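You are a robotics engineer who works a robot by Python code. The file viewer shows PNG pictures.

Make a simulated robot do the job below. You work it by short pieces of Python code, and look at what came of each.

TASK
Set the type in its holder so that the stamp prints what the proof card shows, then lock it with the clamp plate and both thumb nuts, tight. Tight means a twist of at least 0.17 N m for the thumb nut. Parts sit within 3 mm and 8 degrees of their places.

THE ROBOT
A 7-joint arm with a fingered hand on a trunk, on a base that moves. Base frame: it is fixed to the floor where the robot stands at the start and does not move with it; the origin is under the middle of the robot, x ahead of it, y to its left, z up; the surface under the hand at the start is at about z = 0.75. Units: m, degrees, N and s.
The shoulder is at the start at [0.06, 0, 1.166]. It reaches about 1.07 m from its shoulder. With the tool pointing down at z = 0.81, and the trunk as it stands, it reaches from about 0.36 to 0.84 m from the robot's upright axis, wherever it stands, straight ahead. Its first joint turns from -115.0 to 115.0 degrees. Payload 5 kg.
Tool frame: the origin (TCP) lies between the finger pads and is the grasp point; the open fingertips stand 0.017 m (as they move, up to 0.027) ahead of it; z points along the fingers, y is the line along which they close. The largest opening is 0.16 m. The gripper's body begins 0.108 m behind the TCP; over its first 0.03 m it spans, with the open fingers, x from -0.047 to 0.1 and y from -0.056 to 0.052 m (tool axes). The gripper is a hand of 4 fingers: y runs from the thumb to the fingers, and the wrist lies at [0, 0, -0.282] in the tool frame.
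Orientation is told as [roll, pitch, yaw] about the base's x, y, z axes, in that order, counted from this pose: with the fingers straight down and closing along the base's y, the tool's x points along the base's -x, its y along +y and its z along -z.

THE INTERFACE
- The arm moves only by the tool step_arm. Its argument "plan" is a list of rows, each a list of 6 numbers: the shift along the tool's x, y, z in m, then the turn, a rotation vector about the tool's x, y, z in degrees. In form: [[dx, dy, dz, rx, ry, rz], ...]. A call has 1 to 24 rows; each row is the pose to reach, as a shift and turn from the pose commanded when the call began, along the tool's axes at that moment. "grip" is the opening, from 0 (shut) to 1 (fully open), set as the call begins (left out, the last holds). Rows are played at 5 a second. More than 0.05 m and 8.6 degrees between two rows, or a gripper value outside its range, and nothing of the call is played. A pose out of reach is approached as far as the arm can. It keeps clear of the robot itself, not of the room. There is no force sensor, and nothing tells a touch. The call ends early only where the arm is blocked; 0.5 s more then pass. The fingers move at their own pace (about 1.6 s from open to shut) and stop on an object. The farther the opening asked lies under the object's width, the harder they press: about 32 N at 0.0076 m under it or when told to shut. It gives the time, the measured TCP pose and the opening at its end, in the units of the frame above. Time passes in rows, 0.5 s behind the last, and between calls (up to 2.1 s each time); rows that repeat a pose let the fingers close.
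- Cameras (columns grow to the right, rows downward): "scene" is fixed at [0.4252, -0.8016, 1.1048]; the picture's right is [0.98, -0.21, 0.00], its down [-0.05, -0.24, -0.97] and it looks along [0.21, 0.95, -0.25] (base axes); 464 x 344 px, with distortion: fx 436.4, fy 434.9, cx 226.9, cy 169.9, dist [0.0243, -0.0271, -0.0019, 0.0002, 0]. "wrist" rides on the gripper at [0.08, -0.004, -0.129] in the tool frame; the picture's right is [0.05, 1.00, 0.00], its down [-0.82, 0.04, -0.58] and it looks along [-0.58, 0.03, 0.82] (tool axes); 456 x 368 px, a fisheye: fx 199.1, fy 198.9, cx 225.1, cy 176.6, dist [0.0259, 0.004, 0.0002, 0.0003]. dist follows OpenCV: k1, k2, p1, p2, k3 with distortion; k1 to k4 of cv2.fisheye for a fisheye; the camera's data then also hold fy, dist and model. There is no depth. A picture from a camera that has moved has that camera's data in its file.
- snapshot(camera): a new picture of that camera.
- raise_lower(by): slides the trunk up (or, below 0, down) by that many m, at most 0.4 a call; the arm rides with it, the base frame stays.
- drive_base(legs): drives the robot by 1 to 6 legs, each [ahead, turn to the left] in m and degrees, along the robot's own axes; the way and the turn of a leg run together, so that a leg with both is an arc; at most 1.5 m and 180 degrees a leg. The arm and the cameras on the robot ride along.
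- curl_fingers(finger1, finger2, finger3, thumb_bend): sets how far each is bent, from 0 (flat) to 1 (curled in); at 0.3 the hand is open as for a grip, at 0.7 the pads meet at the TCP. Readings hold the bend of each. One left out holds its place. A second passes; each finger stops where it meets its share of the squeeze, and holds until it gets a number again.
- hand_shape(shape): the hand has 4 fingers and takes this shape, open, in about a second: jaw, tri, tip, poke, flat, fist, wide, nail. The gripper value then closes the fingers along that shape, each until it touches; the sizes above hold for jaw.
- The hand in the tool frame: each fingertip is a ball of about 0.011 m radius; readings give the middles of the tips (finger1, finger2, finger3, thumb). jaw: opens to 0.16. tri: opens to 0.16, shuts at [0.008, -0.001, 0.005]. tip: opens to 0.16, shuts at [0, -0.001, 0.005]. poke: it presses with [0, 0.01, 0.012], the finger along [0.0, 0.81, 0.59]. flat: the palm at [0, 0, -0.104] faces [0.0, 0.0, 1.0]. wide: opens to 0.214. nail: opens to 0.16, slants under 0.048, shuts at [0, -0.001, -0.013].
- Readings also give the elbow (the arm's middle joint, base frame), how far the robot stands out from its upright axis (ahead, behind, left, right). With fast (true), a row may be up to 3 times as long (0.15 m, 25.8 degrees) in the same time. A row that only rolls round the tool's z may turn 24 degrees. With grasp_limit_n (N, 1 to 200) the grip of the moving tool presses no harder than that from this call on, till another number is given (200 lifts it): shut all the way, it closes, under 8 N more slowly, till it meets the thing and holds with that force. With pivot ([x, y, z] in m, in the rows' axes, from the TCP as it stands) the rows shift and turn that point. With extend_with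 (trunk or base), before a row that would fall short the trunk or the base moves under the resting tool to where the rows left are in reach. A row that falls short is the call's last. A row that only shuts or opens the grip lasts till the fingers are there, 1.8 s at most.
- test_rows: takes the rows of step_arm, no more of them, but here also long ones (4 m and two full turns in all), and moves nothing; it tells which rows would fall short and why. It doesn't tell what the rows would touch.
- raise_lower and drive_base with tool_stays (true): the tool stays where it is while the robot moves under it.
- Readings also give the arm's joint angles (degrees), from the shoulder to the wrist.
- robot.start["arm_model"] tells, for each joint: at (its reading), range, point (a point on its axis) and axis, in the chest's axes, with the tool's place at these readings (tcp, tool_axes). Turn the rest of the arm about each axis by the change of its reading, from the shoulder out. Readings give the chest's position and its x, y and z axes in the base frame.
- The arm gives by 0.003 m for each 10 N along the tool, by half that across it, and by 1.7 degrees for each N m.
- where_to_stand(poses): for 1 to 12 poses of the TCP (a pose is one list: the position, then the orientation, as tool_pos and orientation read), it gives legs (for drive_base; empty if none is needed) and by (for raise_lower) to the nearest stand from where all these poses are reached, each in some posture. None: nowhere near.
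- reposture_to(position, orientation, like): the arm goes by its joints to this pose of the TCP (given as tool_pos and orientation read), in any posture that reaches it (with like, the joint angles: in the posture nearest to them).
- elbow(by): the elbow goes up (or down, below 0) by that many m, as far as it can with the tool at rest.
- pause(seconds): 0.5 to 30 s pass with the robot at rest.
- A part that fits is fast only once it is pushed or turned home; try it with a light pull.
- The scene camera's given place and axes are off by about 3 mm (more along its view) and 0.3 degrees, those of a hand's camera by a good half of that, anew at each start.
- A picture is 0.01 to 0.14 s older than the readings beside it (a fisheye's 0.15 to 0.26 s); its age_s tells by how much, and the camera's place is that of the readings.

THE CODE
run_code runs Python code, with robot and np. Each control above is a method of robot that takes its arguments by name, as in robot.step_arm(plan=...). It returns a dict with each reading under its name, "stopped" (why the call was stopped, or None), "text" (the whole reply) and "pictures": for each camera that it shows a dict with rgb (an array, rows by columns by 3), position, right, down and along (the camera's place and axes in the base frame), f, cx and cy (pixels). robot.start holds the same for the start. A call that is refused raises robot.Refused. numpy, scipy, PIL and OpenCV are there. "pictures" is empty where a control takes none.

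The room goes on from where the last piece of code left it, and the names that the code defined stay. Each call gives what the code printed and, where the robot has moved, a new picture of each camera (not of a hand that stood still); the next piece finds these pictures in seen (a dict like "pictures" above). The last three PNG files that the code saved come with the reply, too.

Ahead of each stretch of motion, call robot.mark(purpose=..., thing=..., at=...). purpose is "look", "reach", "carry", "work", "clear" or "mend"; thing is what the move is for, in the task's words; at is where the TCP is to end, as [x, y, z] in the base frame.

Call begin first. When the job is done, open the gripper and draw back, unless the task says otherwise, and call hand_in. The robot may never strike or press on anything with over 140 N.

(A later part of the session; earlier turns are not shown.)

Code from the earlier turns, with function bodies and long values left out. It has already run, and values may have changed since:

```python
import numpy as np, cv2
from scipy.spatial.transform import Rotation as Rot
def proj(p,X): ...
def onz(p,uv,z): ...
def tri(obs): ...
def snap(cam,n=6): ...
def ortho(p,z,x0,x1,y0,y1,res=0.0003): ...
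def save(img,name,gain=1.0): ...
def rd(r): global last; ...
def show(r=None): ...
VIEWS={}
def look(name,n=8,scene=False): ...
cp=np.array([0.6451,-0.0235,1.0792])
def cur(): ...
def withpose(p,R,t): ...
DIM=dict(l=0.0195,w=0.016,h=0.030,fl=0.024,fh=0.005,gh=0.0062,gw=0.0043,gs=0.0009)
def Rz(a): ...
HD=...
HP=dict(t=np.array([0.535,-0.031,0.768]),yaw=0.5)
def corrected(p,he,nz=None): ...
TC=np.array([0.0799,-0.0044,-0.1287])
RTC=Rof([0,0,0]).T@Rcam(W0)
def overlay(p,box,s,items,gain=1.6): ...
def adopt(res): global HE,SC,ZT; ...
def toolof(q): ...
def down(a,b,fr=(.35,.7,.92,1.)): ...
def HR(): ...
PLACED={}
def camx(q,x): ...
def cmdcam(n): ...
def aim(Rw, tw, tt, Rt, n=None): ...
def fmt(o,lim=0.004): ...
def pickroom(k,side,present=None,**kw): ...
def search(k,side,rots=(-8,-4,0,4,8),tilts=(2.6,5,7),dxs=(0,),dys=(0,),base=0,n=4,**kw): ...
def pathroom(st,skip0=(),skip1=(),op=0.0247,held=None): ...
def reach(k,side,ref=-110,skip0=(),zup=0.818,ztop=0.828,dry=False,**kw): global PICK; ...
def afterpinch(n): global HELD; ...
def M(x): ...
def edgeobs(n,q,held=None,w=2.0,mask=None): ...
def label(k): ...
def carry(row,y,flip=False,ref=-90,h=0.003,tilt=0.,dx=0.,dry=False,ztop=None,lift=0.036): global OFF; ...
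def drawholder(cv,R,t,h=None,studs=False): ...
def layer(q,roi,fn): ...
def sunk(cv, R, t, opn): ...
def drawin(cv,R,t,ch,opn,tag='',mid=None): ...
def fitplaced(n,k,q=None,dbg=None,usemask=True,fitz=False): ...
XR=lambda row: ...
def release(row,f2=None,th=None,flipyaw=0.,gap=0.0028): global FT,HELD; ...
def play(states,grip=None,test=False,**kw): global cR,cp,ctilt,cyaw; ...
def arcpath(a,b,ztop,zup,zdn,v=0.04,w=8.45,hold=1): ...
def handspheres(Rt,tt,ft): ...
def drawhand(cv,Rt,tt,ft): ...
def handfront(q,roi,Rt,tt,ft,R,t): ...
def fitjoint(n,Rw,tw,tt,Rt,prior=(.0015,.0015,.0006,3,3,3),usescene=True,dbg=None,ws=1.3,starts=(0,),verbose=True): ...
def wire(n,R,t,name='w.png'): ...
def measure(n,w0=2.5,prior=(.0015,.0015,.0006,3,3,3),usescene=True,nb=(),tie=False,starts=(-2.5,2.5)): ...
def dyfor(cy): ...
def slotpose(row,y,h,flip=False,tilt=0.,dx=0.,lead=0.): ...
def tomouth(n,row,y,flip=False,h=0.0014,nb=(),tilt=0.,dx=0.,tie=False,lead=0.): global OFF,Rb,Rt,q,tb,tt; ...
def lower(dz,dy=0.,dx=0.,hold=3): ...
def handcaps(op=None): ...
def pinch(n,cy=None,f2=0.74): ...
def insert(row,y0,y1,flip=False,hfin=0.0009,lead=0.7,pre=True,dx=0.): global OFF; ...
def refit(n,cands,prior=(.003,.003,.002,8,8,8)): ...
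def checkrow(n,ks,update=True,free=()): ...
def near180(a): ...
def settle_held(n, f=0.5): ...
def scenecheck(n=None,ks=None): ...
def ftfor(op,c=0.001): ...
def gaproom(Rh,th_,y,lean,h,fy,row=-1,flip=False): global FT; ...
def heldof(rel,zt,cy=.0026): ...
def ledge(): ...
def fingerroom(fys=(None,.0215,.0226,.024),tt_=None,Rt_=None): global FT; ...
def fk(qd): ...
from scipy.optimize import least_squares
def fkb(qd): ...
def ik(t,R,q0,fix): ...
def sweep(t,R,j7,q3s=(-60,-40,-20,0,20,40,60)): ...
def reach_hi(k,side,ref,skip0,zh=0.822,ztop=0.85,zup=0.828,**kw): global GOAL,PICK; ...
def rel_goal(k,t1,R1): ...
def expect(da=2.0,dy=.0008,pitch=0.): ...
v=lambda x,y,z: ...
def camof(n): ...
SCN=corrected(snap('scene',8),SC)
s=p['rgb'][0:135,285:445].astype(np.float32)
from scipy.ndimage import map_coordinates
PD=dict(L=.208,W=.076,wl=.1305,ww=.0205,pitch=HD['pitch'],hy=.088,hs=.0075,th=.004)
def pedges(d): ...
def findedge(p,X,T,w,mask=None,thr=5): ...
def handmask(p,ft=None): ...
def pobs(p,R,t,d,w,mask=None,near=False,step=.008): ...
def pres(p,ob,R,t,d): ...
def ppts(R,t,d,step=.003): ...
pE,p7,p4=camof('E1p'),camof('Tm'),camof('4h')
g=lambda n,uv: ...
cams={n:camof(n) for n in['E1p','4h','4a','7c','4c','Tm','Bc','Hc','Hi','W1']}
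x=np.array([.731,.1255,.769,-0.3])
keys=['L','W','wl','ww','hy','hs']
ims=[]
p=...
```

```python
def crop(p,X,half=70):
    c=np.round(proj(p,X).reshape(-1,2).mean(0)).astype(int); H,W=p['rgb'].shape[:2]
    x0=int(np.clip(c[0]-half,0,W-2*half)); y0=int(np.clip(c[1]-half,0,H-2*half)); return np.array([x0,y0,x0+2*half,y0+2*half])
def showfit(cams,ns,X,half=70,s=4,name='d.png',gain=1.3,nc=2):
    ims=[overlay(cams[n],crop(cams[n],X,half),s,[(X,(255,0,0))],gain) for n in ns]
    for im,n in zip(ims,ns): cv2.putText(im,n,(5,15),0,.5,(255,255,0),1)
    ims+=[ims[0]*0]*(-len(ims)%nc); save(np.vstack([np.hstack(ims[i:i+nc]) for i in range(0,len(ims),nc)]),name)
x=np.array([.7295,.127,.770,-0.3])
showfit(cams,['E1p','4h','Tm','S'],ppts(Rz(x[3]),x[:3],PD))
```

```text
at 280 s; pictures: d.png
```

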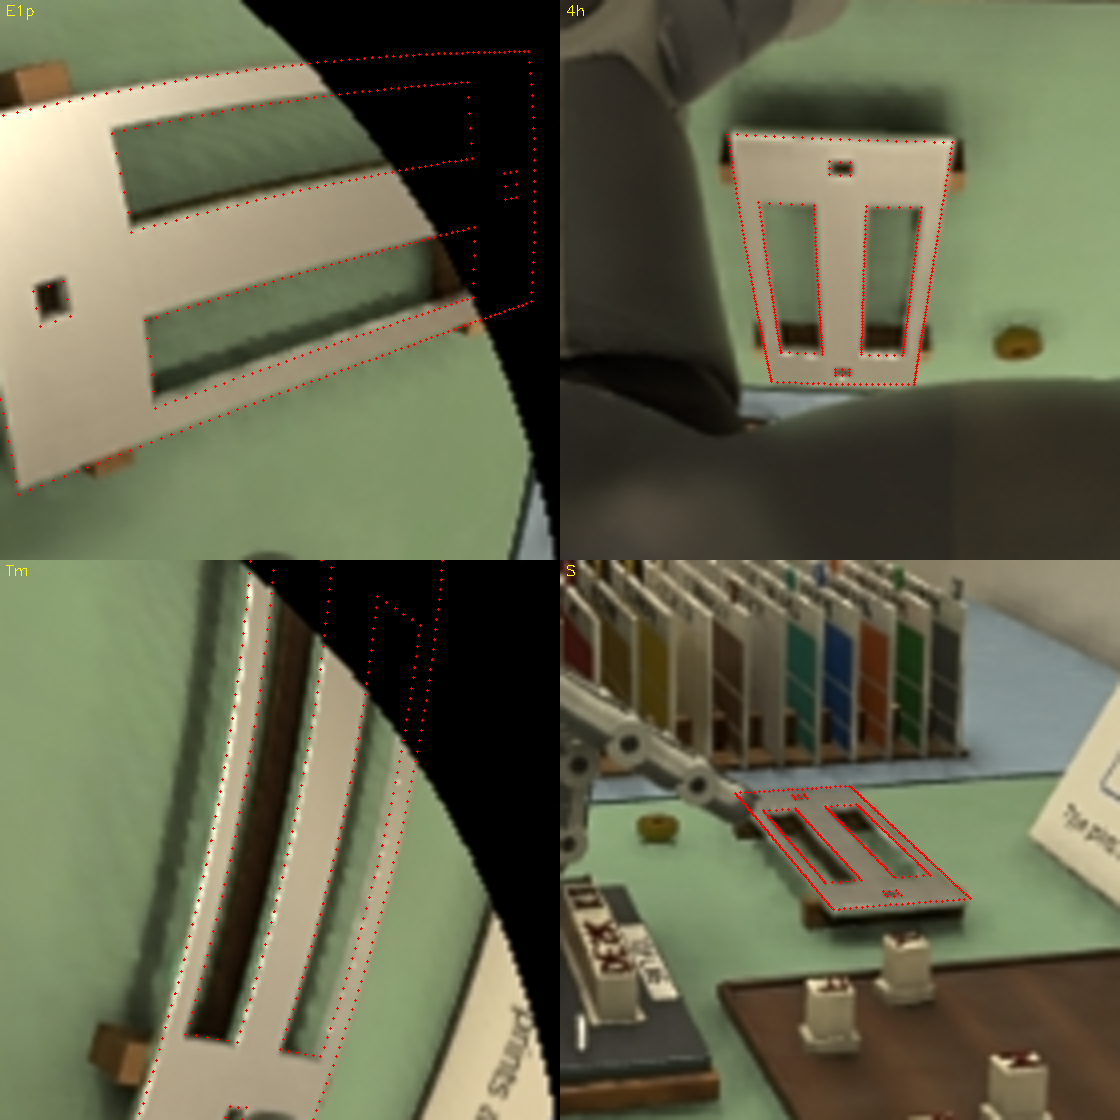

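```python
ns=['E1p','4h','4a','7c','4c','Tm','Bc','W1','S']
xp=np.r_[x,[PD[k] for k in keys]]; nz={n:np.zeros(6) for n in ns}
def unp(v):
    d=dict(PD); d.update(zip(keys,v[4:10])); return Rz(v[3]),v[:3],d
for w in(2.5,1.6,1.3):
    R_,t_,d_=unp(xp); OB={n:pobs(camx(cams[n],nz[n]),R_,t_,d_,w,handmask(cams[n]) if n!='W1' else None) for n in ns}
    def f(v):
        R_,t_,d_=unp(v); r=[]
        for i,n in enumerate(ns):
            z=v[10+6*i:16+6*i]; r+=[pres(camx(cams[n],z),OB[n],R_,t_,d_)/.3/np.sqrt(max(1,len(OB[n])/25)),z/np.array([.0006]*3+[.08]*3)/(2 if n=='W1' else 1)]
        return np.concatenate(r)
    s=least_squares(f,np.r_[xp,np.concatenate([nz[n] for n in ns])],x_scale=np.r_[[1e-3]*3,.1,[1e-3]*6,([1e-3]*3+[.1]*3)*len(ns)],loss='soft_l1')
    xp=s.x[:10]; nz={n:s.x[10+6*i:16+6*i] for i,n in enumerate(ns)}
    print(np.round(xp[:4],4),dict(zip(keys,np.round(xp[4:]*1e3,2))))
R_,t_,d_=unp(xp)
for n in ns: print(n,len(OB[n]),'mad %.2f'%np.median(np.abs(pres(camx(cams[n],nz[n]),OB[n],R_,t_,d_))),np.round(nz[n][:3]*1e3,1),np.round(nz[n][3:],2))
showfit({n:camx(cams[n],nz[n]) for n in ns},['E1p','4h','W1','S'],ppts(R_,t_,d_))
```

```text
[ 0.7291  0.1271  0.771  -0.4669] {'L': np.float64(207.86), 'W': np.float64(74.65), 'wl': np.float64(133.3), 'ww': np.float64(20.65), 'hy': np.float64(88.38), 'hs': np.float64(7.2)}
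[ 0.729   0.1276  0.7708 -0.4967] {'L': np.float64(208.54), 'W': np.float64(75.07), 'wl': np.float64(133.49), 'ww': np.float64(20.75), 'hy': np.float64(88.51), 'hs': np.float64(7.31)}
[ 0.729   0.1275  0.7708 -0.5185] {'L': np.float64(208.34), 'W': np.float64(75.13), 'wl': np.float64(133.18), 'ww': np.float64(20.85), 'hy': np.float64(88.4), 'hs': np.float64(7.3)}
E1p 53 mad 0.07 [ 0.2  0.1 -0. ] [ 0.01  0.   -0.01]
4h 75 mad 0.23 [-0.1  0.2 -0. ] [-0.07  0.01  0.01]
4a 49 mad 0.10 [0.  0.  0.4] [0.04 0.   0.04]
7c 32 mad 0.04 [-0.2 -0.4 -0. ] [-0.03  0.   -0.02]
4c 36 mad 0.07 [ 0.1 -0.   0.3] [ 0.02 -0.03 -0.01]
Tm 37 mad 0.06 [ 0.2  0.  -0.2] [0.   0.03 0.  ]
Bc 41 mad 0.08 [-0.2 -0.1 -0.8] [-0.01  0.09 -0.  ]
W1 79 mad 0.11 [0.5 0.4 0.8] [ 0.26 -0.1  -0.06]
S 61 mad 0.24 [-0.2  0.1  0. ] [0.04 0.02 0.04]
at 280 s; pictures: d.png
```

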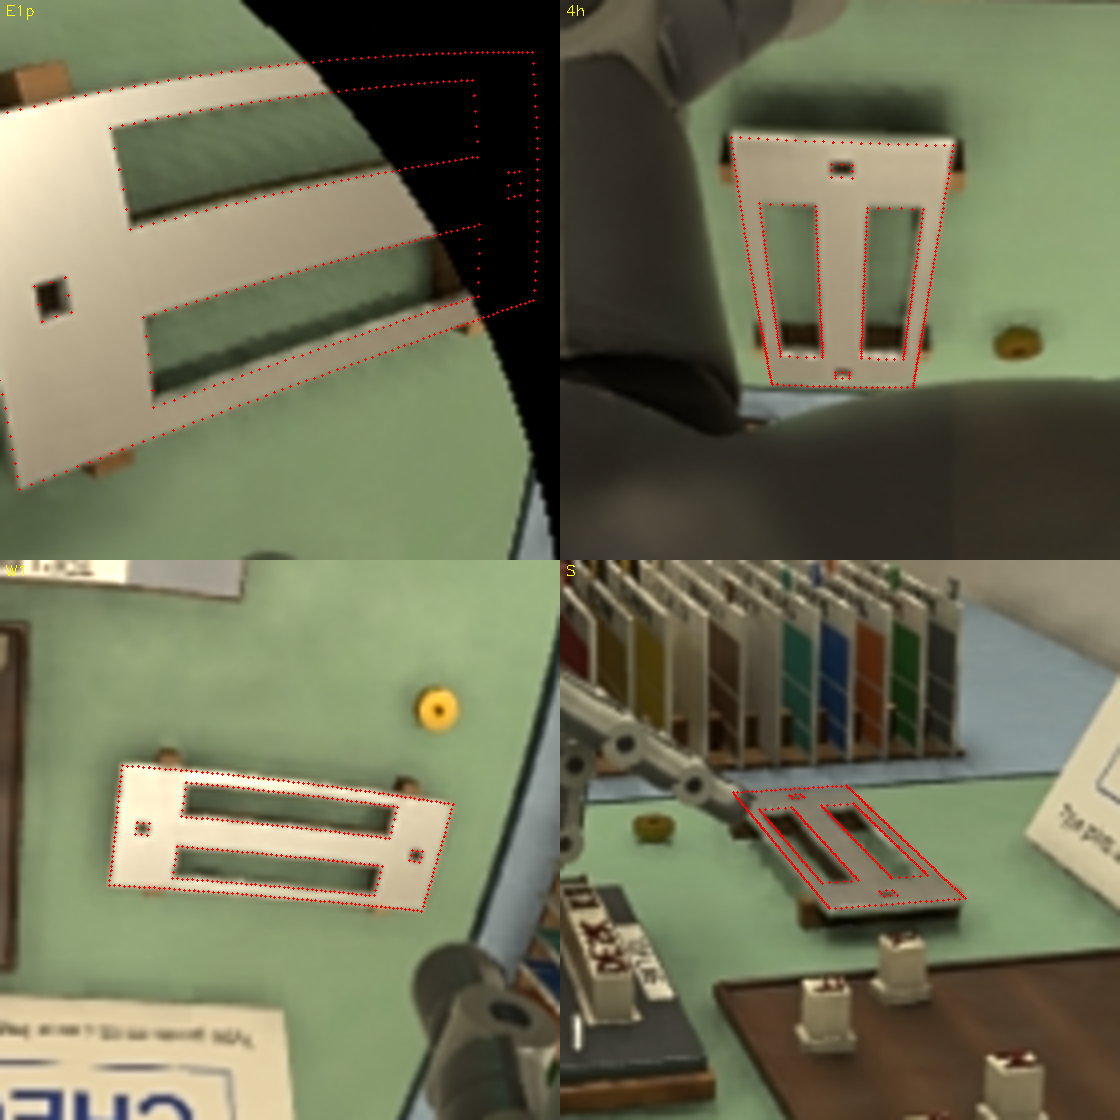

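```python
PD.update(d_); PP=dict(t=t_.copy(),yaw=float(xp[3]))
def circ(c,r,n=24): a=np.arange(n)*2*np.pi/n; return np.asarray(c)+np.stack([r*np.cos(a),r*np.sin(a),0*a],1)
def studpts(s,h=None,r=None):
    h=h or HD['sh']; r=r or HD['sr']; c=HP['t']+HR()@[0,s*HD['sy'],0]; return np.vstack([circ(c,r,8),circ(c+[0,0,h],r,8)])
cams.update({n:camof(n) for n in['E1c','C2c','C1c','C1r','Hc','Hi','K2c','Dh','E2h','S5','4a','4h','7h','Ii'] if n in VIEWS})
ims=[]
for n,s in(('E1c',1),('C2c',1),('7c',1),('Hc',1),('C1c',-1),('E1c',-1),('K2c',-1),('4h',-1),('S',-1),('C2h',-1),('C2p',-1),('Dh',1)):
    p=cams.get(n) or camof(n); X=studpts(s); im=overlay(p,crop(p,X,14),11,[(X,(255,0,0))],1.8); cv2.putText(im,n,(5,15),0,.5,(255,255,0),1); ims.append(im)
save(np.vstack([np.hstack(ims[i:i+4]) for i in(0,4,8)]),'d.png')
ims=[]
for n,c in(('Hi',(.495,-.176)),('C1r',(.495,-.176)),('4a',(.495,-.176)),('S',(.495,-.176)),('W1',(.636,.209)),('7c',(.636,.209)),('S',(.636,.209)),('4h',(.636,.209))):
    p=cams.get(n) or camof(n); X=np.array([np.r_[c,.758]]); im=overlay(p,crop(p,X,19),8,[(X,(255,0,0))],1.5); cv2.putText(im,n,(5,15),0,.5,(255,255,0),1); ims.append(im)
save(np.vstack([np.hstack(ims[i:i+4]) for i in(0,4)]),'w.png')
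```

```text
at 280 s; pictures: d.png, w.png
```

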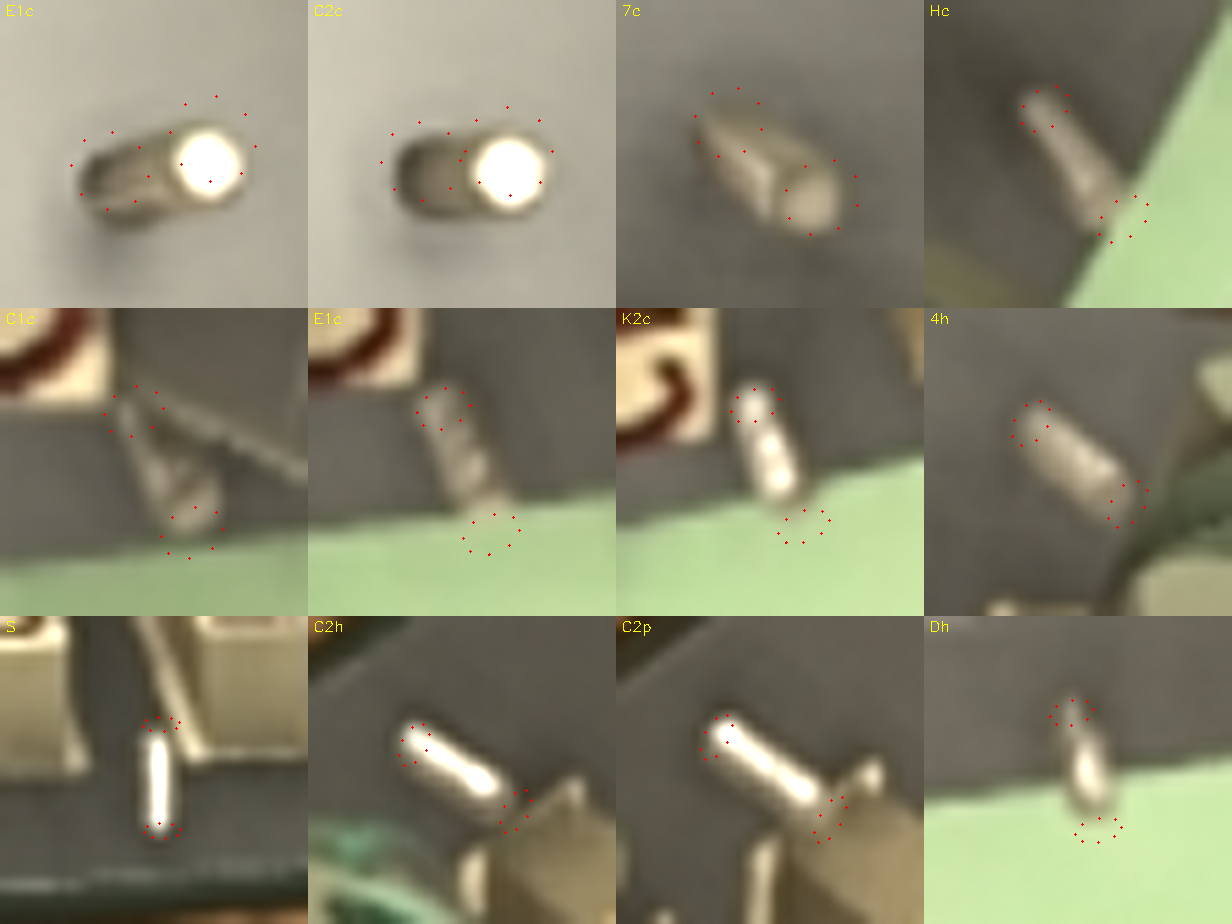

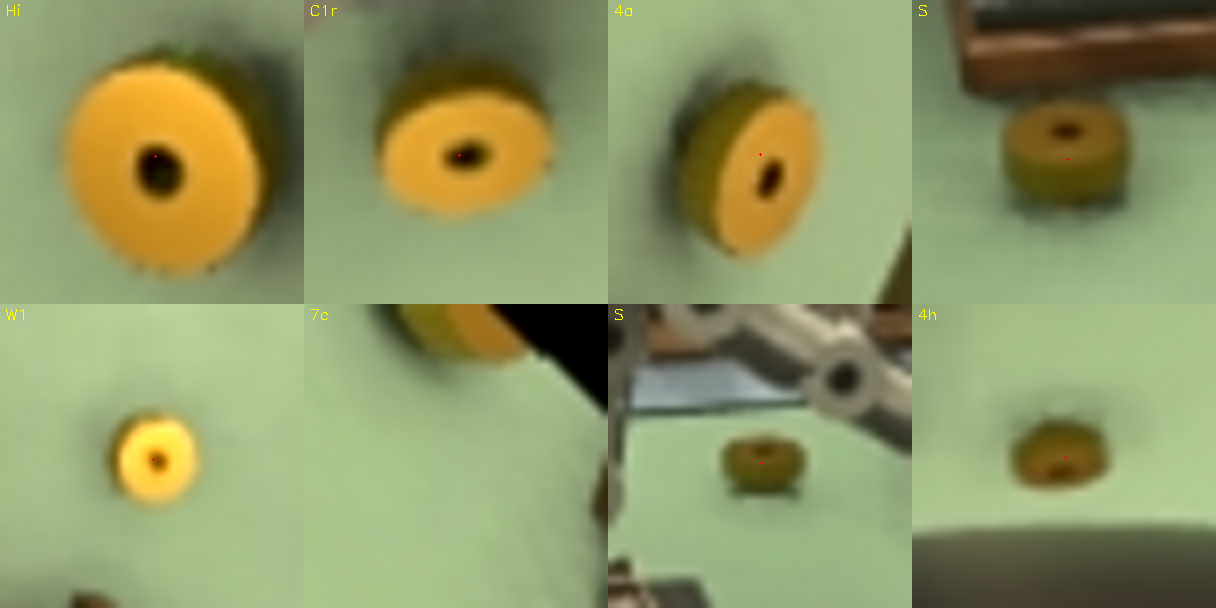

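```python
def circobs(p,c,r,w,far=True,n=28,mask=None,R=np.eye(3),inner=False):
    ob=[]
    for a in np.arange(n)*2*np.pi/n:
        e=R@np.array([np.cos(a),np.sin(a),0]); X=c+e*r; v=p['position']-X; v/=np.linalg.norm(v)
        if far and (e@v)*(-1 if inner else 1)>0.1: continue
        o=findedge(p,X,np.cross(R[:,2],e),w,mask)
        if o is not None: ob.append((a,o[0],o[1]))
    return ob
def circres(p,ob,c,r,R=np.eye(3)):
    if not ob: return np.zeros(0)
    X=np.array([c+R@[r*np.cos(a),r*np.sin(a),0] for a,_,_ in ob]); return ((proj(p,X)-np.array([o[1] for o in ob]))*np.array([o[2] for o in ob])).sum(1)
NUT={}
for k,c0,ns_ in(('A',(.4955,-.178,.763),['Hi','Hc','Hr','C1r','C1c','E1c','4a','4h','S']),('B',(.636,.210,.763),['W1','S','4h','4a'])):
    v=np.r_[c0,.012,.0032]
    for n in ns_: cams.setdefault(n,None); cams[n]=cams[n] or camof(n)
    if k=='B': cams['W1c']=camx(cams['W1'],nz['W1']); ns_[0]='W1c'
    for w in(2.5,1.5,1.2):
        O={n:(circobs(cams[n],v[:3],v[3],w,far=n in('S','4h') or k=='B'),circobs(cams[n],v[:3],v[4],min(w,1.5),far=False,n=10) if k=='A' and n not in('S','4h') else []) for n in ns_}
        def f(u): return np.concatenate([np.r_[circres(cams[n],O[n][0],u[:3],u[3]),circres(cams[n],O[n][1],u[:3],u[4])]/.25 for n in ns_]+([] if k=='A' else [(u[2:]-NUT['A'][2:])/1e-4]))
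        v=least_squares(f,v,x_scale=1e-3,loss='soft_l1').x
    NUT[k]=v; print(k,np.round(v,4),[(n,round(float(np.median(np.abs(circres(cams[n],O[n][0],v[:3],v[3])))),2)) for n in ns_])
def nutpts(c,r=None,h=.010,R=np.eye(3)):
    r=r or NUT['A'][3]; return np.vstack([circ([0,0,0],r),circ([0,0,0],NUT['A'][4],10),circ([0,0,-h],r)])@R.T+c
ims=[]
for n,k in(('Hi','A'),('C1r','A'),('4a','A'),('S','A'),('W1c','B'),('4a','B'),('S','B'),('4h','B')):
    p=cams[n]; X=nutpts(NUT[k][:3]); im=overlay(p,crop(p,X,19),8,[(X,(255,0,0))],1.5); cv2.putText(im,n,(5,15),0,.5,(255,255,0),1); ims.append(im)
save(np.vstack([np.hstack(ims[i:i+4]) for i in(0,4)]),'w.png')
# stud tops by triangulation
def uvof(n,s,px): 
    p=cams.get(n) or camof(n); b=crop(p,studpts(s),14); return p,b[:2]+(np.array(px)+.5)/11-.5
for s,L in((1,[('E1c',(209,162)),('C2c',(202,173)),('7c',(190,198)),('Hc',(181,205)),('Dh',(166,172))]),(-1,[('C1c',(190,194)),('E1c',(178,203)),('K2c',(168,188)),('4h',(188,180)),('S',(158,115)),('C2h',(190,180))])):
    X,r=tri([uvof(n,s,px) for n,px in L]); print(s,np.round(HR().T@(X-HP['t'])*1e3,2),r)
```

```text
A [ 0.4956 -0.1734  0.7615  0.0124  0.0029] [('Hi', 0.18), ('Hc', 0.23), ('Hr', 0.15), ('C1r', 0.42), ('C1c', 0.11), ('E1c', 0.48), ('4a', 0.11), ('4h', 0.07), ('S', 0.43)]
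numpy/_core/fromnumeric.py:3860: RuntimeWarning: Mean of empty slice.
  return _methods._mean(a, axis=axis, dtype=dtype,
numpy/_core/_methods.py:144: RuntimeWarning: invalid value encountered in scalar divide
  ret = ret.dtype.type(ret / rcount)
B [0.6369 0.2114 0.7613 0.0123 0.0029] [('W1c', 0.13), ('S', 0.06), ('4h', 0.27), ('4a', nan)]
1 [ 0.87 87.89 14.2 ] [array([-0.75,  0.21]), array([-0.74, -0.25]), array([ 0.04, -0.11]), array([-1.06, -0.41]), array([-0.4 ,  1.16])]
-1 [ -0.19 -88.43  15.05] [array([-0.86,  0.41]), array([-0.4 , -0.23]), array([0.87, 0.62]), array([-0.16,  0.6 ]), array([0.11, 0.82]), array([0.15, 0.61])]
at 280 s; pictures: w.png
```

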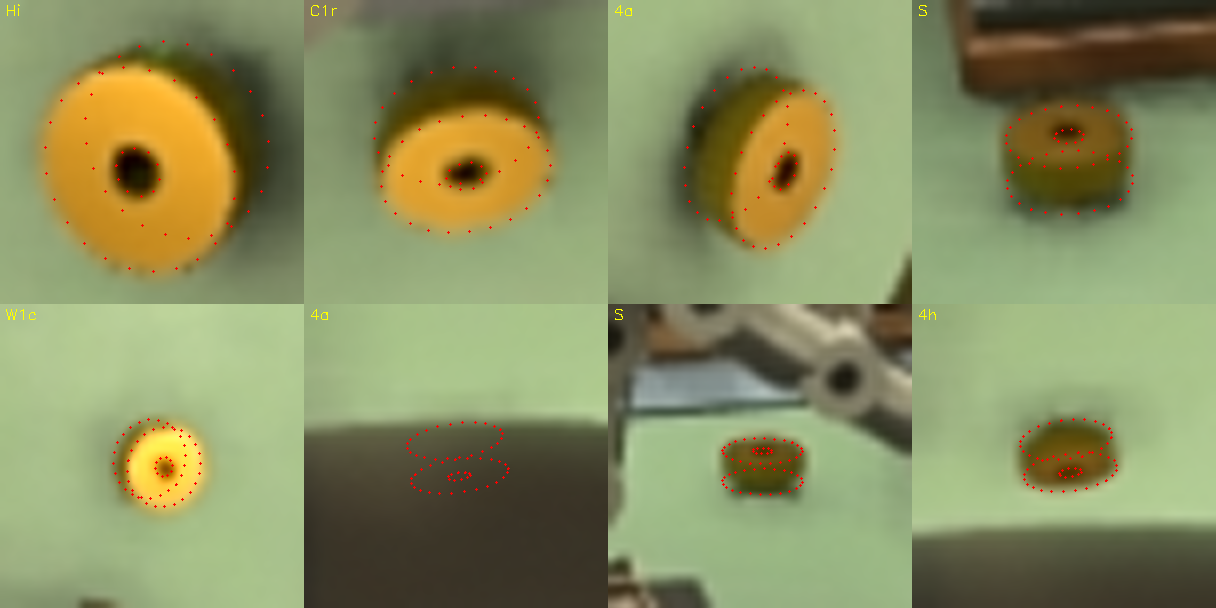

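```python
HD['sy']=.0882; HD['sh']=.0152; HD['sr']=.003
PLACED['4'].update(y=.0567)
OFF=np.array([-.0012,-.0015,-.001])
psiP=-90+PP['yaw']; hv=np.r_[PP['t'][:2]-OFF[:2],0.832,psiP,0,0]
st=arcpath(cur(),hv,0.838,0.826,0.832,hold=0); print(len(st),pathroom(st,('4',))); print(np.round(st,3))
robot.mark(purpose='reach',thing='clamp plate',at=[float(PP['t'][0]),float(PP['t'][1]),0.787])
play(st); r=robot.hand_shape(shape='jaw'); rd(r); show(); print(last['shape'])
look('Ph',scene=True)
```

```text
11 {'hT': (1.6, 0), 'h7': (4.6, 0)}
[[  0.512   0.03    0.804 -87.575  -0.616 -12.155]
 [  0.512   0.03    0.814 -87.575  -0.616 -12.155]
 [  0.512   0.03    0.826 -87.575  -0.616 -12.155]
 [  0.524   0.035   0.835 -87.737  -0.582 -11.486]
 [  0.548   0.046   0.838 -88.066  -0.514 -10.129]
 [  0.585   0.063   0.838 -88.556  -0.411  -8.103]
 [  0.621   0.079   0.838 -89.047  -0.308  -6.077]
 [  0.657   0.096   0.838 -89.537  -0.205  -4.052]
 [  0.694   0.113   0.838 -90.028  -0.103  -2.026]
 [  0.718   0.124   0.836 -90.357  -0.034  -0.669]
 [  0.73    0.129   0.832 -90.518   0.      0.   ]]
{'t': 284.1, 'stopped': None, 'tool_pos': [0.7308, 0.127, 0.8323], 'orientation': [-0.1, 0.2, -90.7], 'opening': 0.1596, 'bend': [0.29, 0.33, 0.29, 0.32], 'fingertips': [[0.0299, 0.0917, 0.0059], [0.0006, 0.0833, 0.0085], [-0.03, 0.0908, 0.0059], [-0.0002, -0.087, 0.0063]], 'joint angles': [11.5, 43.6, 35.2, 84.1, -46.7, 71.5, 10.3]}
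jaw
at 284 s; pictures: scene, wrist
```

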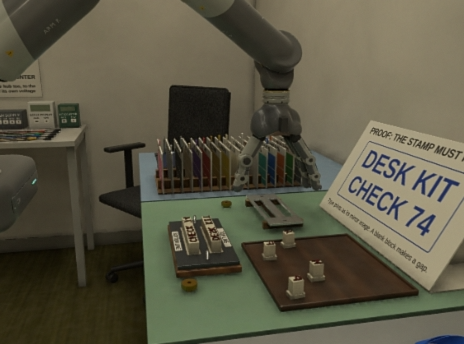

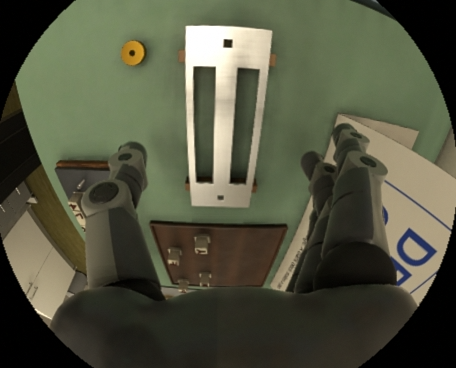

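```python
def platecam(n,mask=None,prior=(.0015,.0015,.001,.1,.1,.25),ws=(2.5,1.5,1.2)):
    q0=cmdcam(n); z=np.zeros(6); R_,t_=Rz(PP['yaw']),PP['t']
    for w in ws:
        ob=pobs(camx(q0,z),R_,t_,PD,w,mask)
        z=least_squares(lambda z:np.r_[pres(camx(q0,z),ob,R_,t_,PD)/.3/np.sqrt(max(1,len(ob)/25)),z/np.array(prior)],z,x_scale=[1e-3]*3+[.1]*3,loss='soft_l1').x
    q=camx(q0,z); VIEWS[n]['q']=q; t1,R1=toolof(q)
    print(n,len(ob),'mad %.2f'%np.median(np.abs(pres(q,ob,R_,t_,PD))),'tool-cmd',np.round((t1-VIEWS[n]['cmd'][0])*1e3,2),np.round(z[3:],2)); return q,t1,R1,ob
look('Ph',scene=True); q,t1,R1,ob=platecam('Ph')
E=pedges(PD); r=pres(q,ob,Rz(PP['yaw']),PP['t'],PD)
print({(i,E[i][3]):round(float(np.median([x for x,o in zip(r,ob) if o[0]==i])),2) for i in sorted({o[0] for o in ob})})
X=np.vstack([ppts(Rz(PP['yaw']),PP['t'],PD),nutpts(NUT['B'][:3],h=.0085)])
save(overlay(q,np.array([110,10,300,220]),5,[(X,(255,0,0))],1.0),'d.png')
```

```text
Ph 114 mad 0.20 tool-cmd [-0.29 -1.32 -0.13] [-0.08 -0.   -0.13]
{(0, 'out'): 0.12, (1, 'out'): -0.25, (2, 'out'): 0.35, (3, 'out'): -0.18, (4, 'win'): -0.01, (7, 'win'): 0.04, (8, 'hole'): 0.34, (9, 'hole'): 0.24, (10, 'hole'): -0.39, (11, 'hole'): 0.04, (13, 'win'): 0.17, (15, 'win'): -0.15, (16, 'hole'): 0.05, (17, 'hole'): -0.21, (18, 'hole'): 0.54, (19, 'hole'): 0.8}
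at 284 s; pictures: d.png
```

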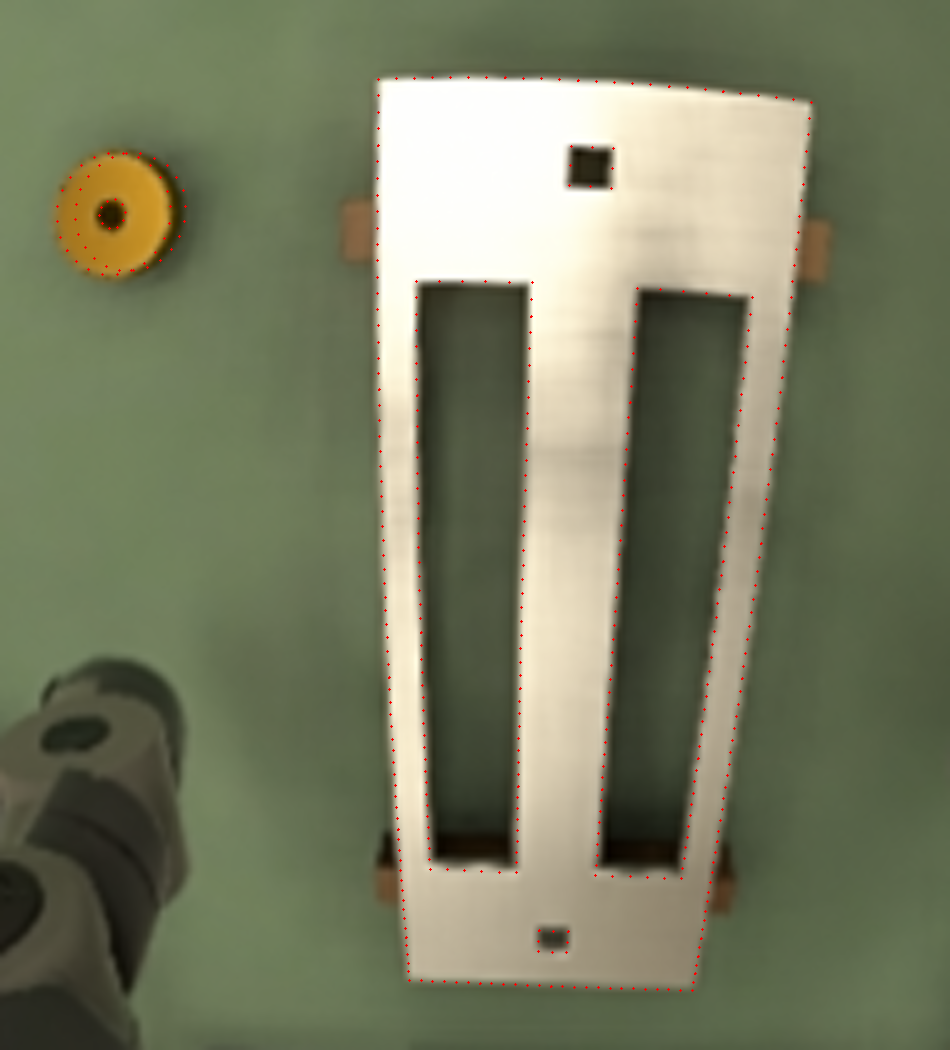

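```python
OFF=t1-cp; OFF[2]=-.0003; g=np.r_[PP['t'][:2]-OFF[:2],0.7880,psiP+.1,0,0]
play(down(cur(),g,(.15,.4,.68,.9,1.,1.)),grip=0.56); show()
look('Pa',scene=True); q,t1,R1,ob=platecam('Pa',mask=None)
print('plate in tool',np.round(R1.T@(PP['t']-t1)*1e3,2))
```

```text
{'t': 285.8, 'stopped': None, 'tool_pos': [0.7292, 0.1285, 0.7874], 'orientation': [0.0, 0.1, -90.3], 'opening': 0.092, 'bend': [0.48, 0.48, 0.48, 0.46], 'fingertips': [[0.0306, 0.0538, 0.006], [-0.0001, 0.0551, 0.0067], [-0.0299, 0.0552, 0.0064], [-0.0008, -0.0606, 0.0041]], 'joint angles': [11.4, 47.0, 34.9, 85.8, -48.0, 66.6, 13.6]}
Pa 114 mad 0.25 tool-cmd [-1.33 -0.32 -0.68] [-0.07  0.05  0.2 ]
plate in tool [-0.98  1.06 16.56]
at 286 s; pictures: scene, wrist
```

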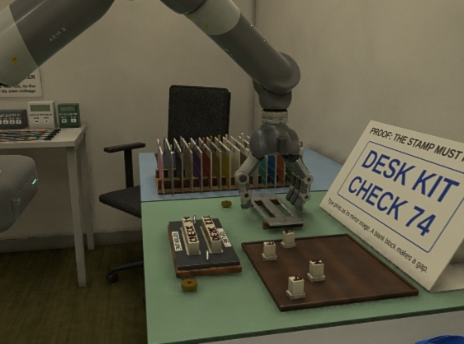

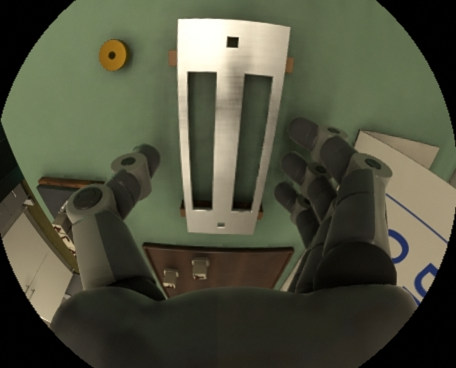

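```python
g=cur(); g[:3]+=[.0009,-.0005,-.0094]
play(np.array([(cur()+g)/2,g,g])); show()
r=robot.step_arm(plan=[[0,0,0,0,0,0]],grip=0.0,grasp_limit_n=24); rd(r); show()
look('Pp',scene=True)
```

```text
{'t': 286.7, 'stopped': None, 'tool_pos': [0.7302, 0.1272, 0.7788], 'orientation': [0.0, 0.1, -90.3], 'opening': 0.0899, 'bend': [0.48, 0.48, 0.48, 0.47], 'fingertips': [[0.0301, 0.0552, 0.0058], [-0.0001, 0.0551, 0.0067], [-0.0299, 0.0552, 0.0064], [0.0003, -0.058, 0.0035]], 'joint angles': [11.2, 47.8, 34.5, 85.8, -48.1, 65.7, 14.1]}
{'t': 288.4, 'stopped': None, 'tool_pos': [0.7316, 0.1273, 0.7837], 'orientation': [-0.3, 0.1, -90.3], 'opening': 0.0588, 'bend': [0.55, 0.55, 0.55, 0.55], 'fingertips': [[0.0294, 0.0413, 0.0057], [-0.0001, 0.0411, 0.0058], [-0.0303, 0.0405, 0.0063], [0.0002, -0.0378, 0.0016]], 'joint angles': [11.1, 47.8, 34.6, 85.0, -48.0, 66.7, 13.3]}
at 288 s; pictures: scene, wrist
```

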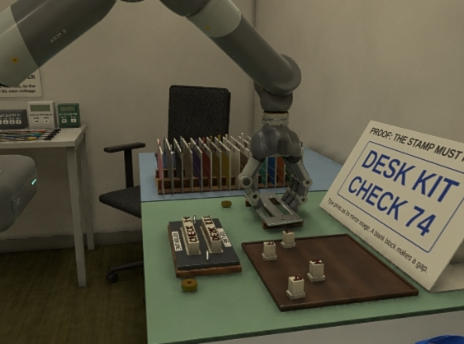

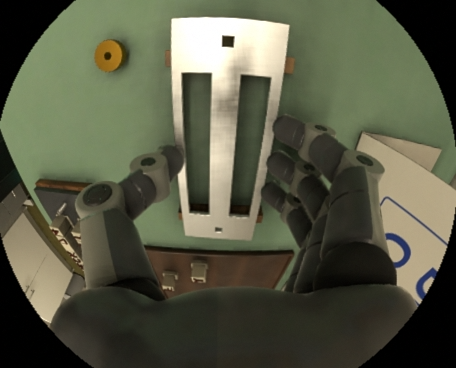

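```python
look('Pq',scene=True); print(VIEWS['Pq']['age_s'])
p=VIEWS['Pq']; save(np.clip(cv2.resize(p['rgb'][90:250,120:340].astype(np.float32),None,fx=5,fy=5,interpolation=cv2.INTER_CUBIC)*1.2,0,255),'d.png')
p=corrected(VIEWS['Pqs'],SC); X=ppts(Rz(PP['yaw']),PP['t'],PD,.006); save(overlay(p,crop(p,X,45),10,[(X,(255,0,0))],1.7),'w.png')
```

```text
0.183
at 288 s; pictures: d.png, w.png
```

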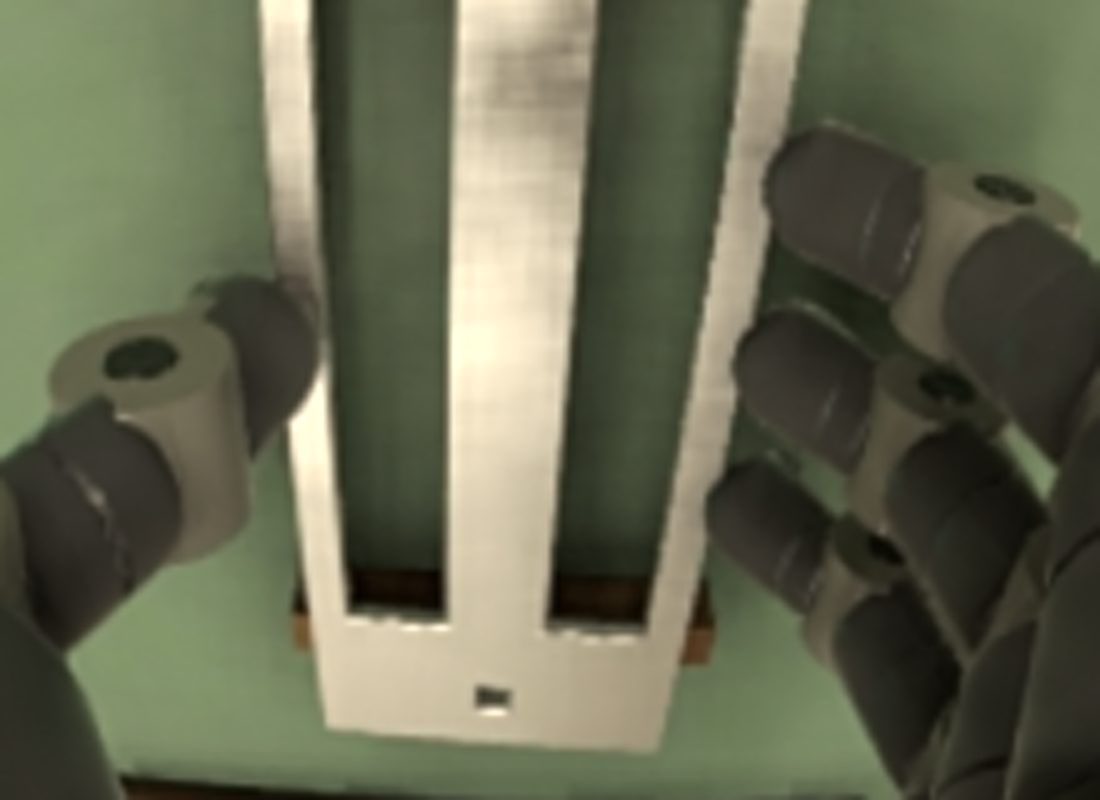

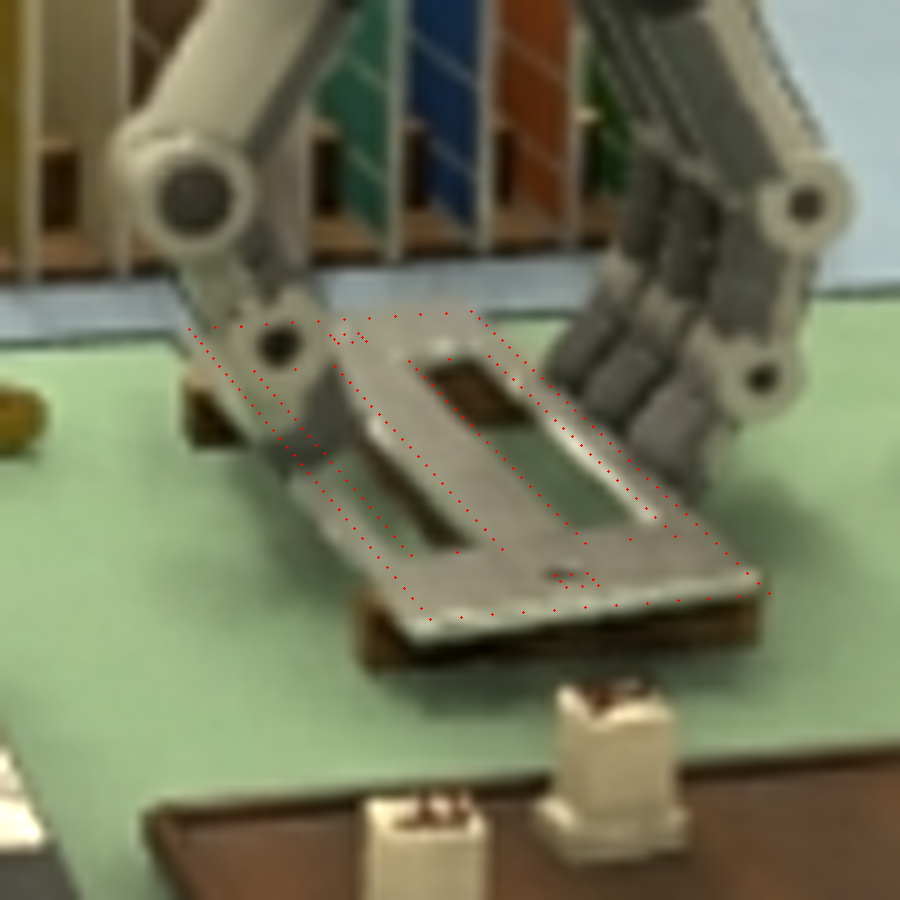

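```python
g=cur(); g[2]+=0.006
robot.mark(purpose='mend',thing='clamp plate',at=[float(v) for v in g[:3]])
play(np.array([g,g,g,g]),grip=0.57); show()
look('Pb',scene=True)
def platepose(n,q,R0,t0,prior=(.004,.004,.001,1,1,3),ws=(5,3,1.6,1.2),mask=None,verbose=True):
    z=np.zeros(6); P=lambda z:(Rot.from_rotvec(z[3:],degrees=True).as_matrix()@R0,t0+z[:3])
    for w in ws:
        ob=pobs(q,*P(z),PD,w,mask)
        z=least_squares(lambda z:np.r_[pres(q,ob,*P(z),PD)/.3/np.sqrt(max(1,len(ob)/40)),z/np.array(prior)],z,x_scale=[1e-3]*3+[.1]*3,loss='soft_l1').x
    if verbose: print(n,len(ob),'mad %.2f'%np.median(np.abs(pres(q,ob,*P(z),PD))),'shift',np.round(z[:3]*1e3,2),np.round(z[3:],2))
    return P(z)
q=cmdcam('Pb'); R_,t_=platepose('Pb',q,Rz(PP['yaw']),PP['t']+[-.002,0,0])
t1,R1=toolof(q); print('plate in tool',np.round(R1.T@(t_-t1)*1e3,2),np.round(R1.T@R_,3))
save(overlay(q,np.array([90,5,330,250]),4,[(np.vstack([ppts(R_,t_,PD),nutpts(NUT['B'][:3],h=.0085)]),(255,0,0))],1.0),'d.png')
```

```text
{'t': 289.7, 'stopped': None, 'tool_pos': [0.731, 0.1269, 0.7833], 'orientation': [-0.1, 0.0, -90.3], 'opening': 0.0909, 'bend': [0.47, 0.48, 0.48, 0.47], 'fingertips': [[0.0296, 0.0557, 0.0057], [-0.0003, 0.0562, 0.0067], [-0.0304, 0.0562, 0.0063], [0.0002, -0.0611, 0.0037]], 'joint angles': [11.3, 47.2, 34.6, 85.8, -47.9, 66.2, 13.6]}
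Pb 114 mad 0.22 shift [-2.44 -1.52 -0.01] [ 0.32 -0.41 -0.17]
plate in tool [-1.06 -5.33 13.55] [[-0.005  1.    -0.006]
 [ 1.     0.005 -0.007]
 [-0.007 -0.006 -1.   ]]
at 290 s; pictures: scene, wrist, d.png
```

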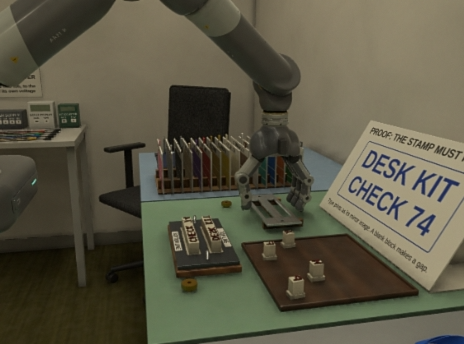

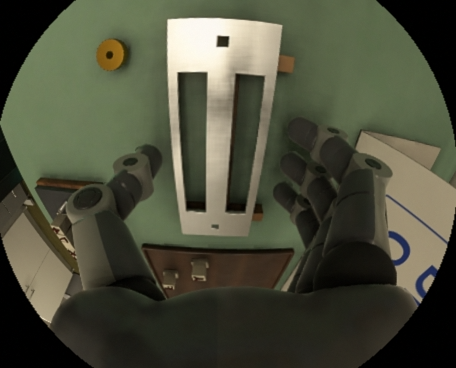

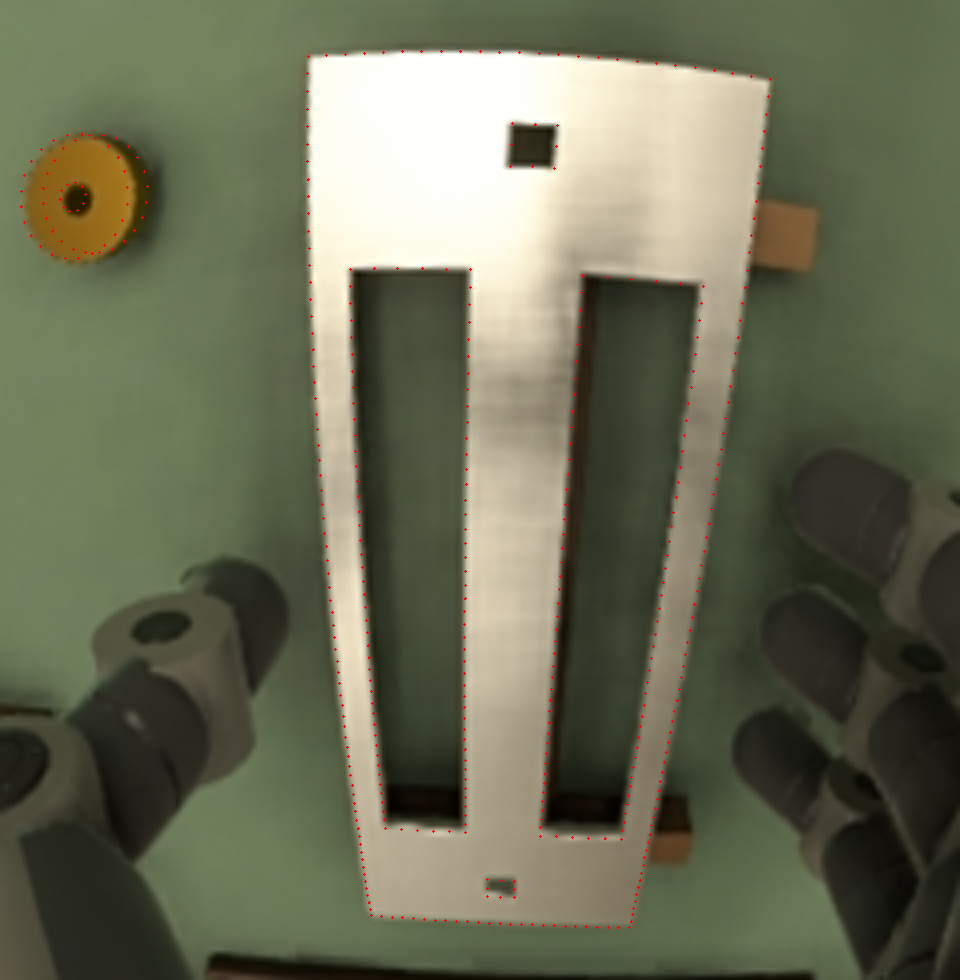

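```python
g=cur(); g[:3]+=[-.0043,-.0008,-.0101]; g[5]=-1.7; g[3]-=0.2
robot.mark(purpose='reach',thing='clamp plate',at=[float(v) for v in g[:3]])
play(down(cur(),g,(.45,.85,1.,1.))); show()
r=robot.step_arm(plan=[[0,0,0,0,0,0]],grip=0.40,grasp_limit_n=14); rd(r); show()
look('Pp',scene=True)
q=cmdcam('Pp'); t1,R1=toolof(q); R2,t2=platepose('Pp',q,R_,t_); print('plate in tool',np.round(R1.T@(t2-t1)*1e3,2),np.round(R1.T@R2,3))
save(overlay(q,np.array([90,5,330,260]),4,[(ppts(R2,t2,PD),(255,0,0))],1.0),'d.png')
p=corrected(VIEWS['Pps'],SC); X=ppts(R2,t2,PD,.006); save(overlay(p,crop(p,X,45),10,[(X,(255,0,0))],1.7),'w.png')
```

```text
{'t': 290.7, 'stopped': None, 'tool_pos': [0.7252, 0.1265, 0.773], 'orientation': [1.9, 0.3, -90.6], 'opening': 0.0901, 'bend': [0.47, 0.47, 0.48, 0.48], 'fingertips': [[0.0296, 0.0557, 0.0057], [-0.0003, 0.0562, 0.0067], [-0.0304, 0.0562, 0.0063], [-0.0005, -0.0586, 0.0038]], 'joint angles': [11.7, 46.4, 34.3, 89.3, -47.8, 61.2, 17.3]}
{'t': 291.7, 'stopped': None, 'tool_pos': [0.725, 0.1265, 0.7734], 'orientation': [1.9, 0.3, -90.6], 'opening': 0.0707, 'bend': [0.52, 0.52, 0.52, 0.52], 'fingertips': [[0.0307, 0.0459, 0.0066], [0.0001, 0.0457, 0.0065], [-0.0306, 0.0454, 0.0056], [-0.0004, -0.0491, 0.0043]], 'joint angles': [11.7, 46.4, 34.4, 89.3, -47.8, 61.2, 17.3]}
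Pp 114 mad 0.23 shift [ 0.61 -0.42  0.14] [-0.26 -0.28  0.1 ]
plate in tool [-0.65 -0.52  3.3 ] [[ 0.001  1.    -0.001]
 [ 1.    -0.001  0.018]
 [ 0.018 -0.001 -1.   ]]
at 292 s; pictures: scene, wrist, d.png, w.png
```

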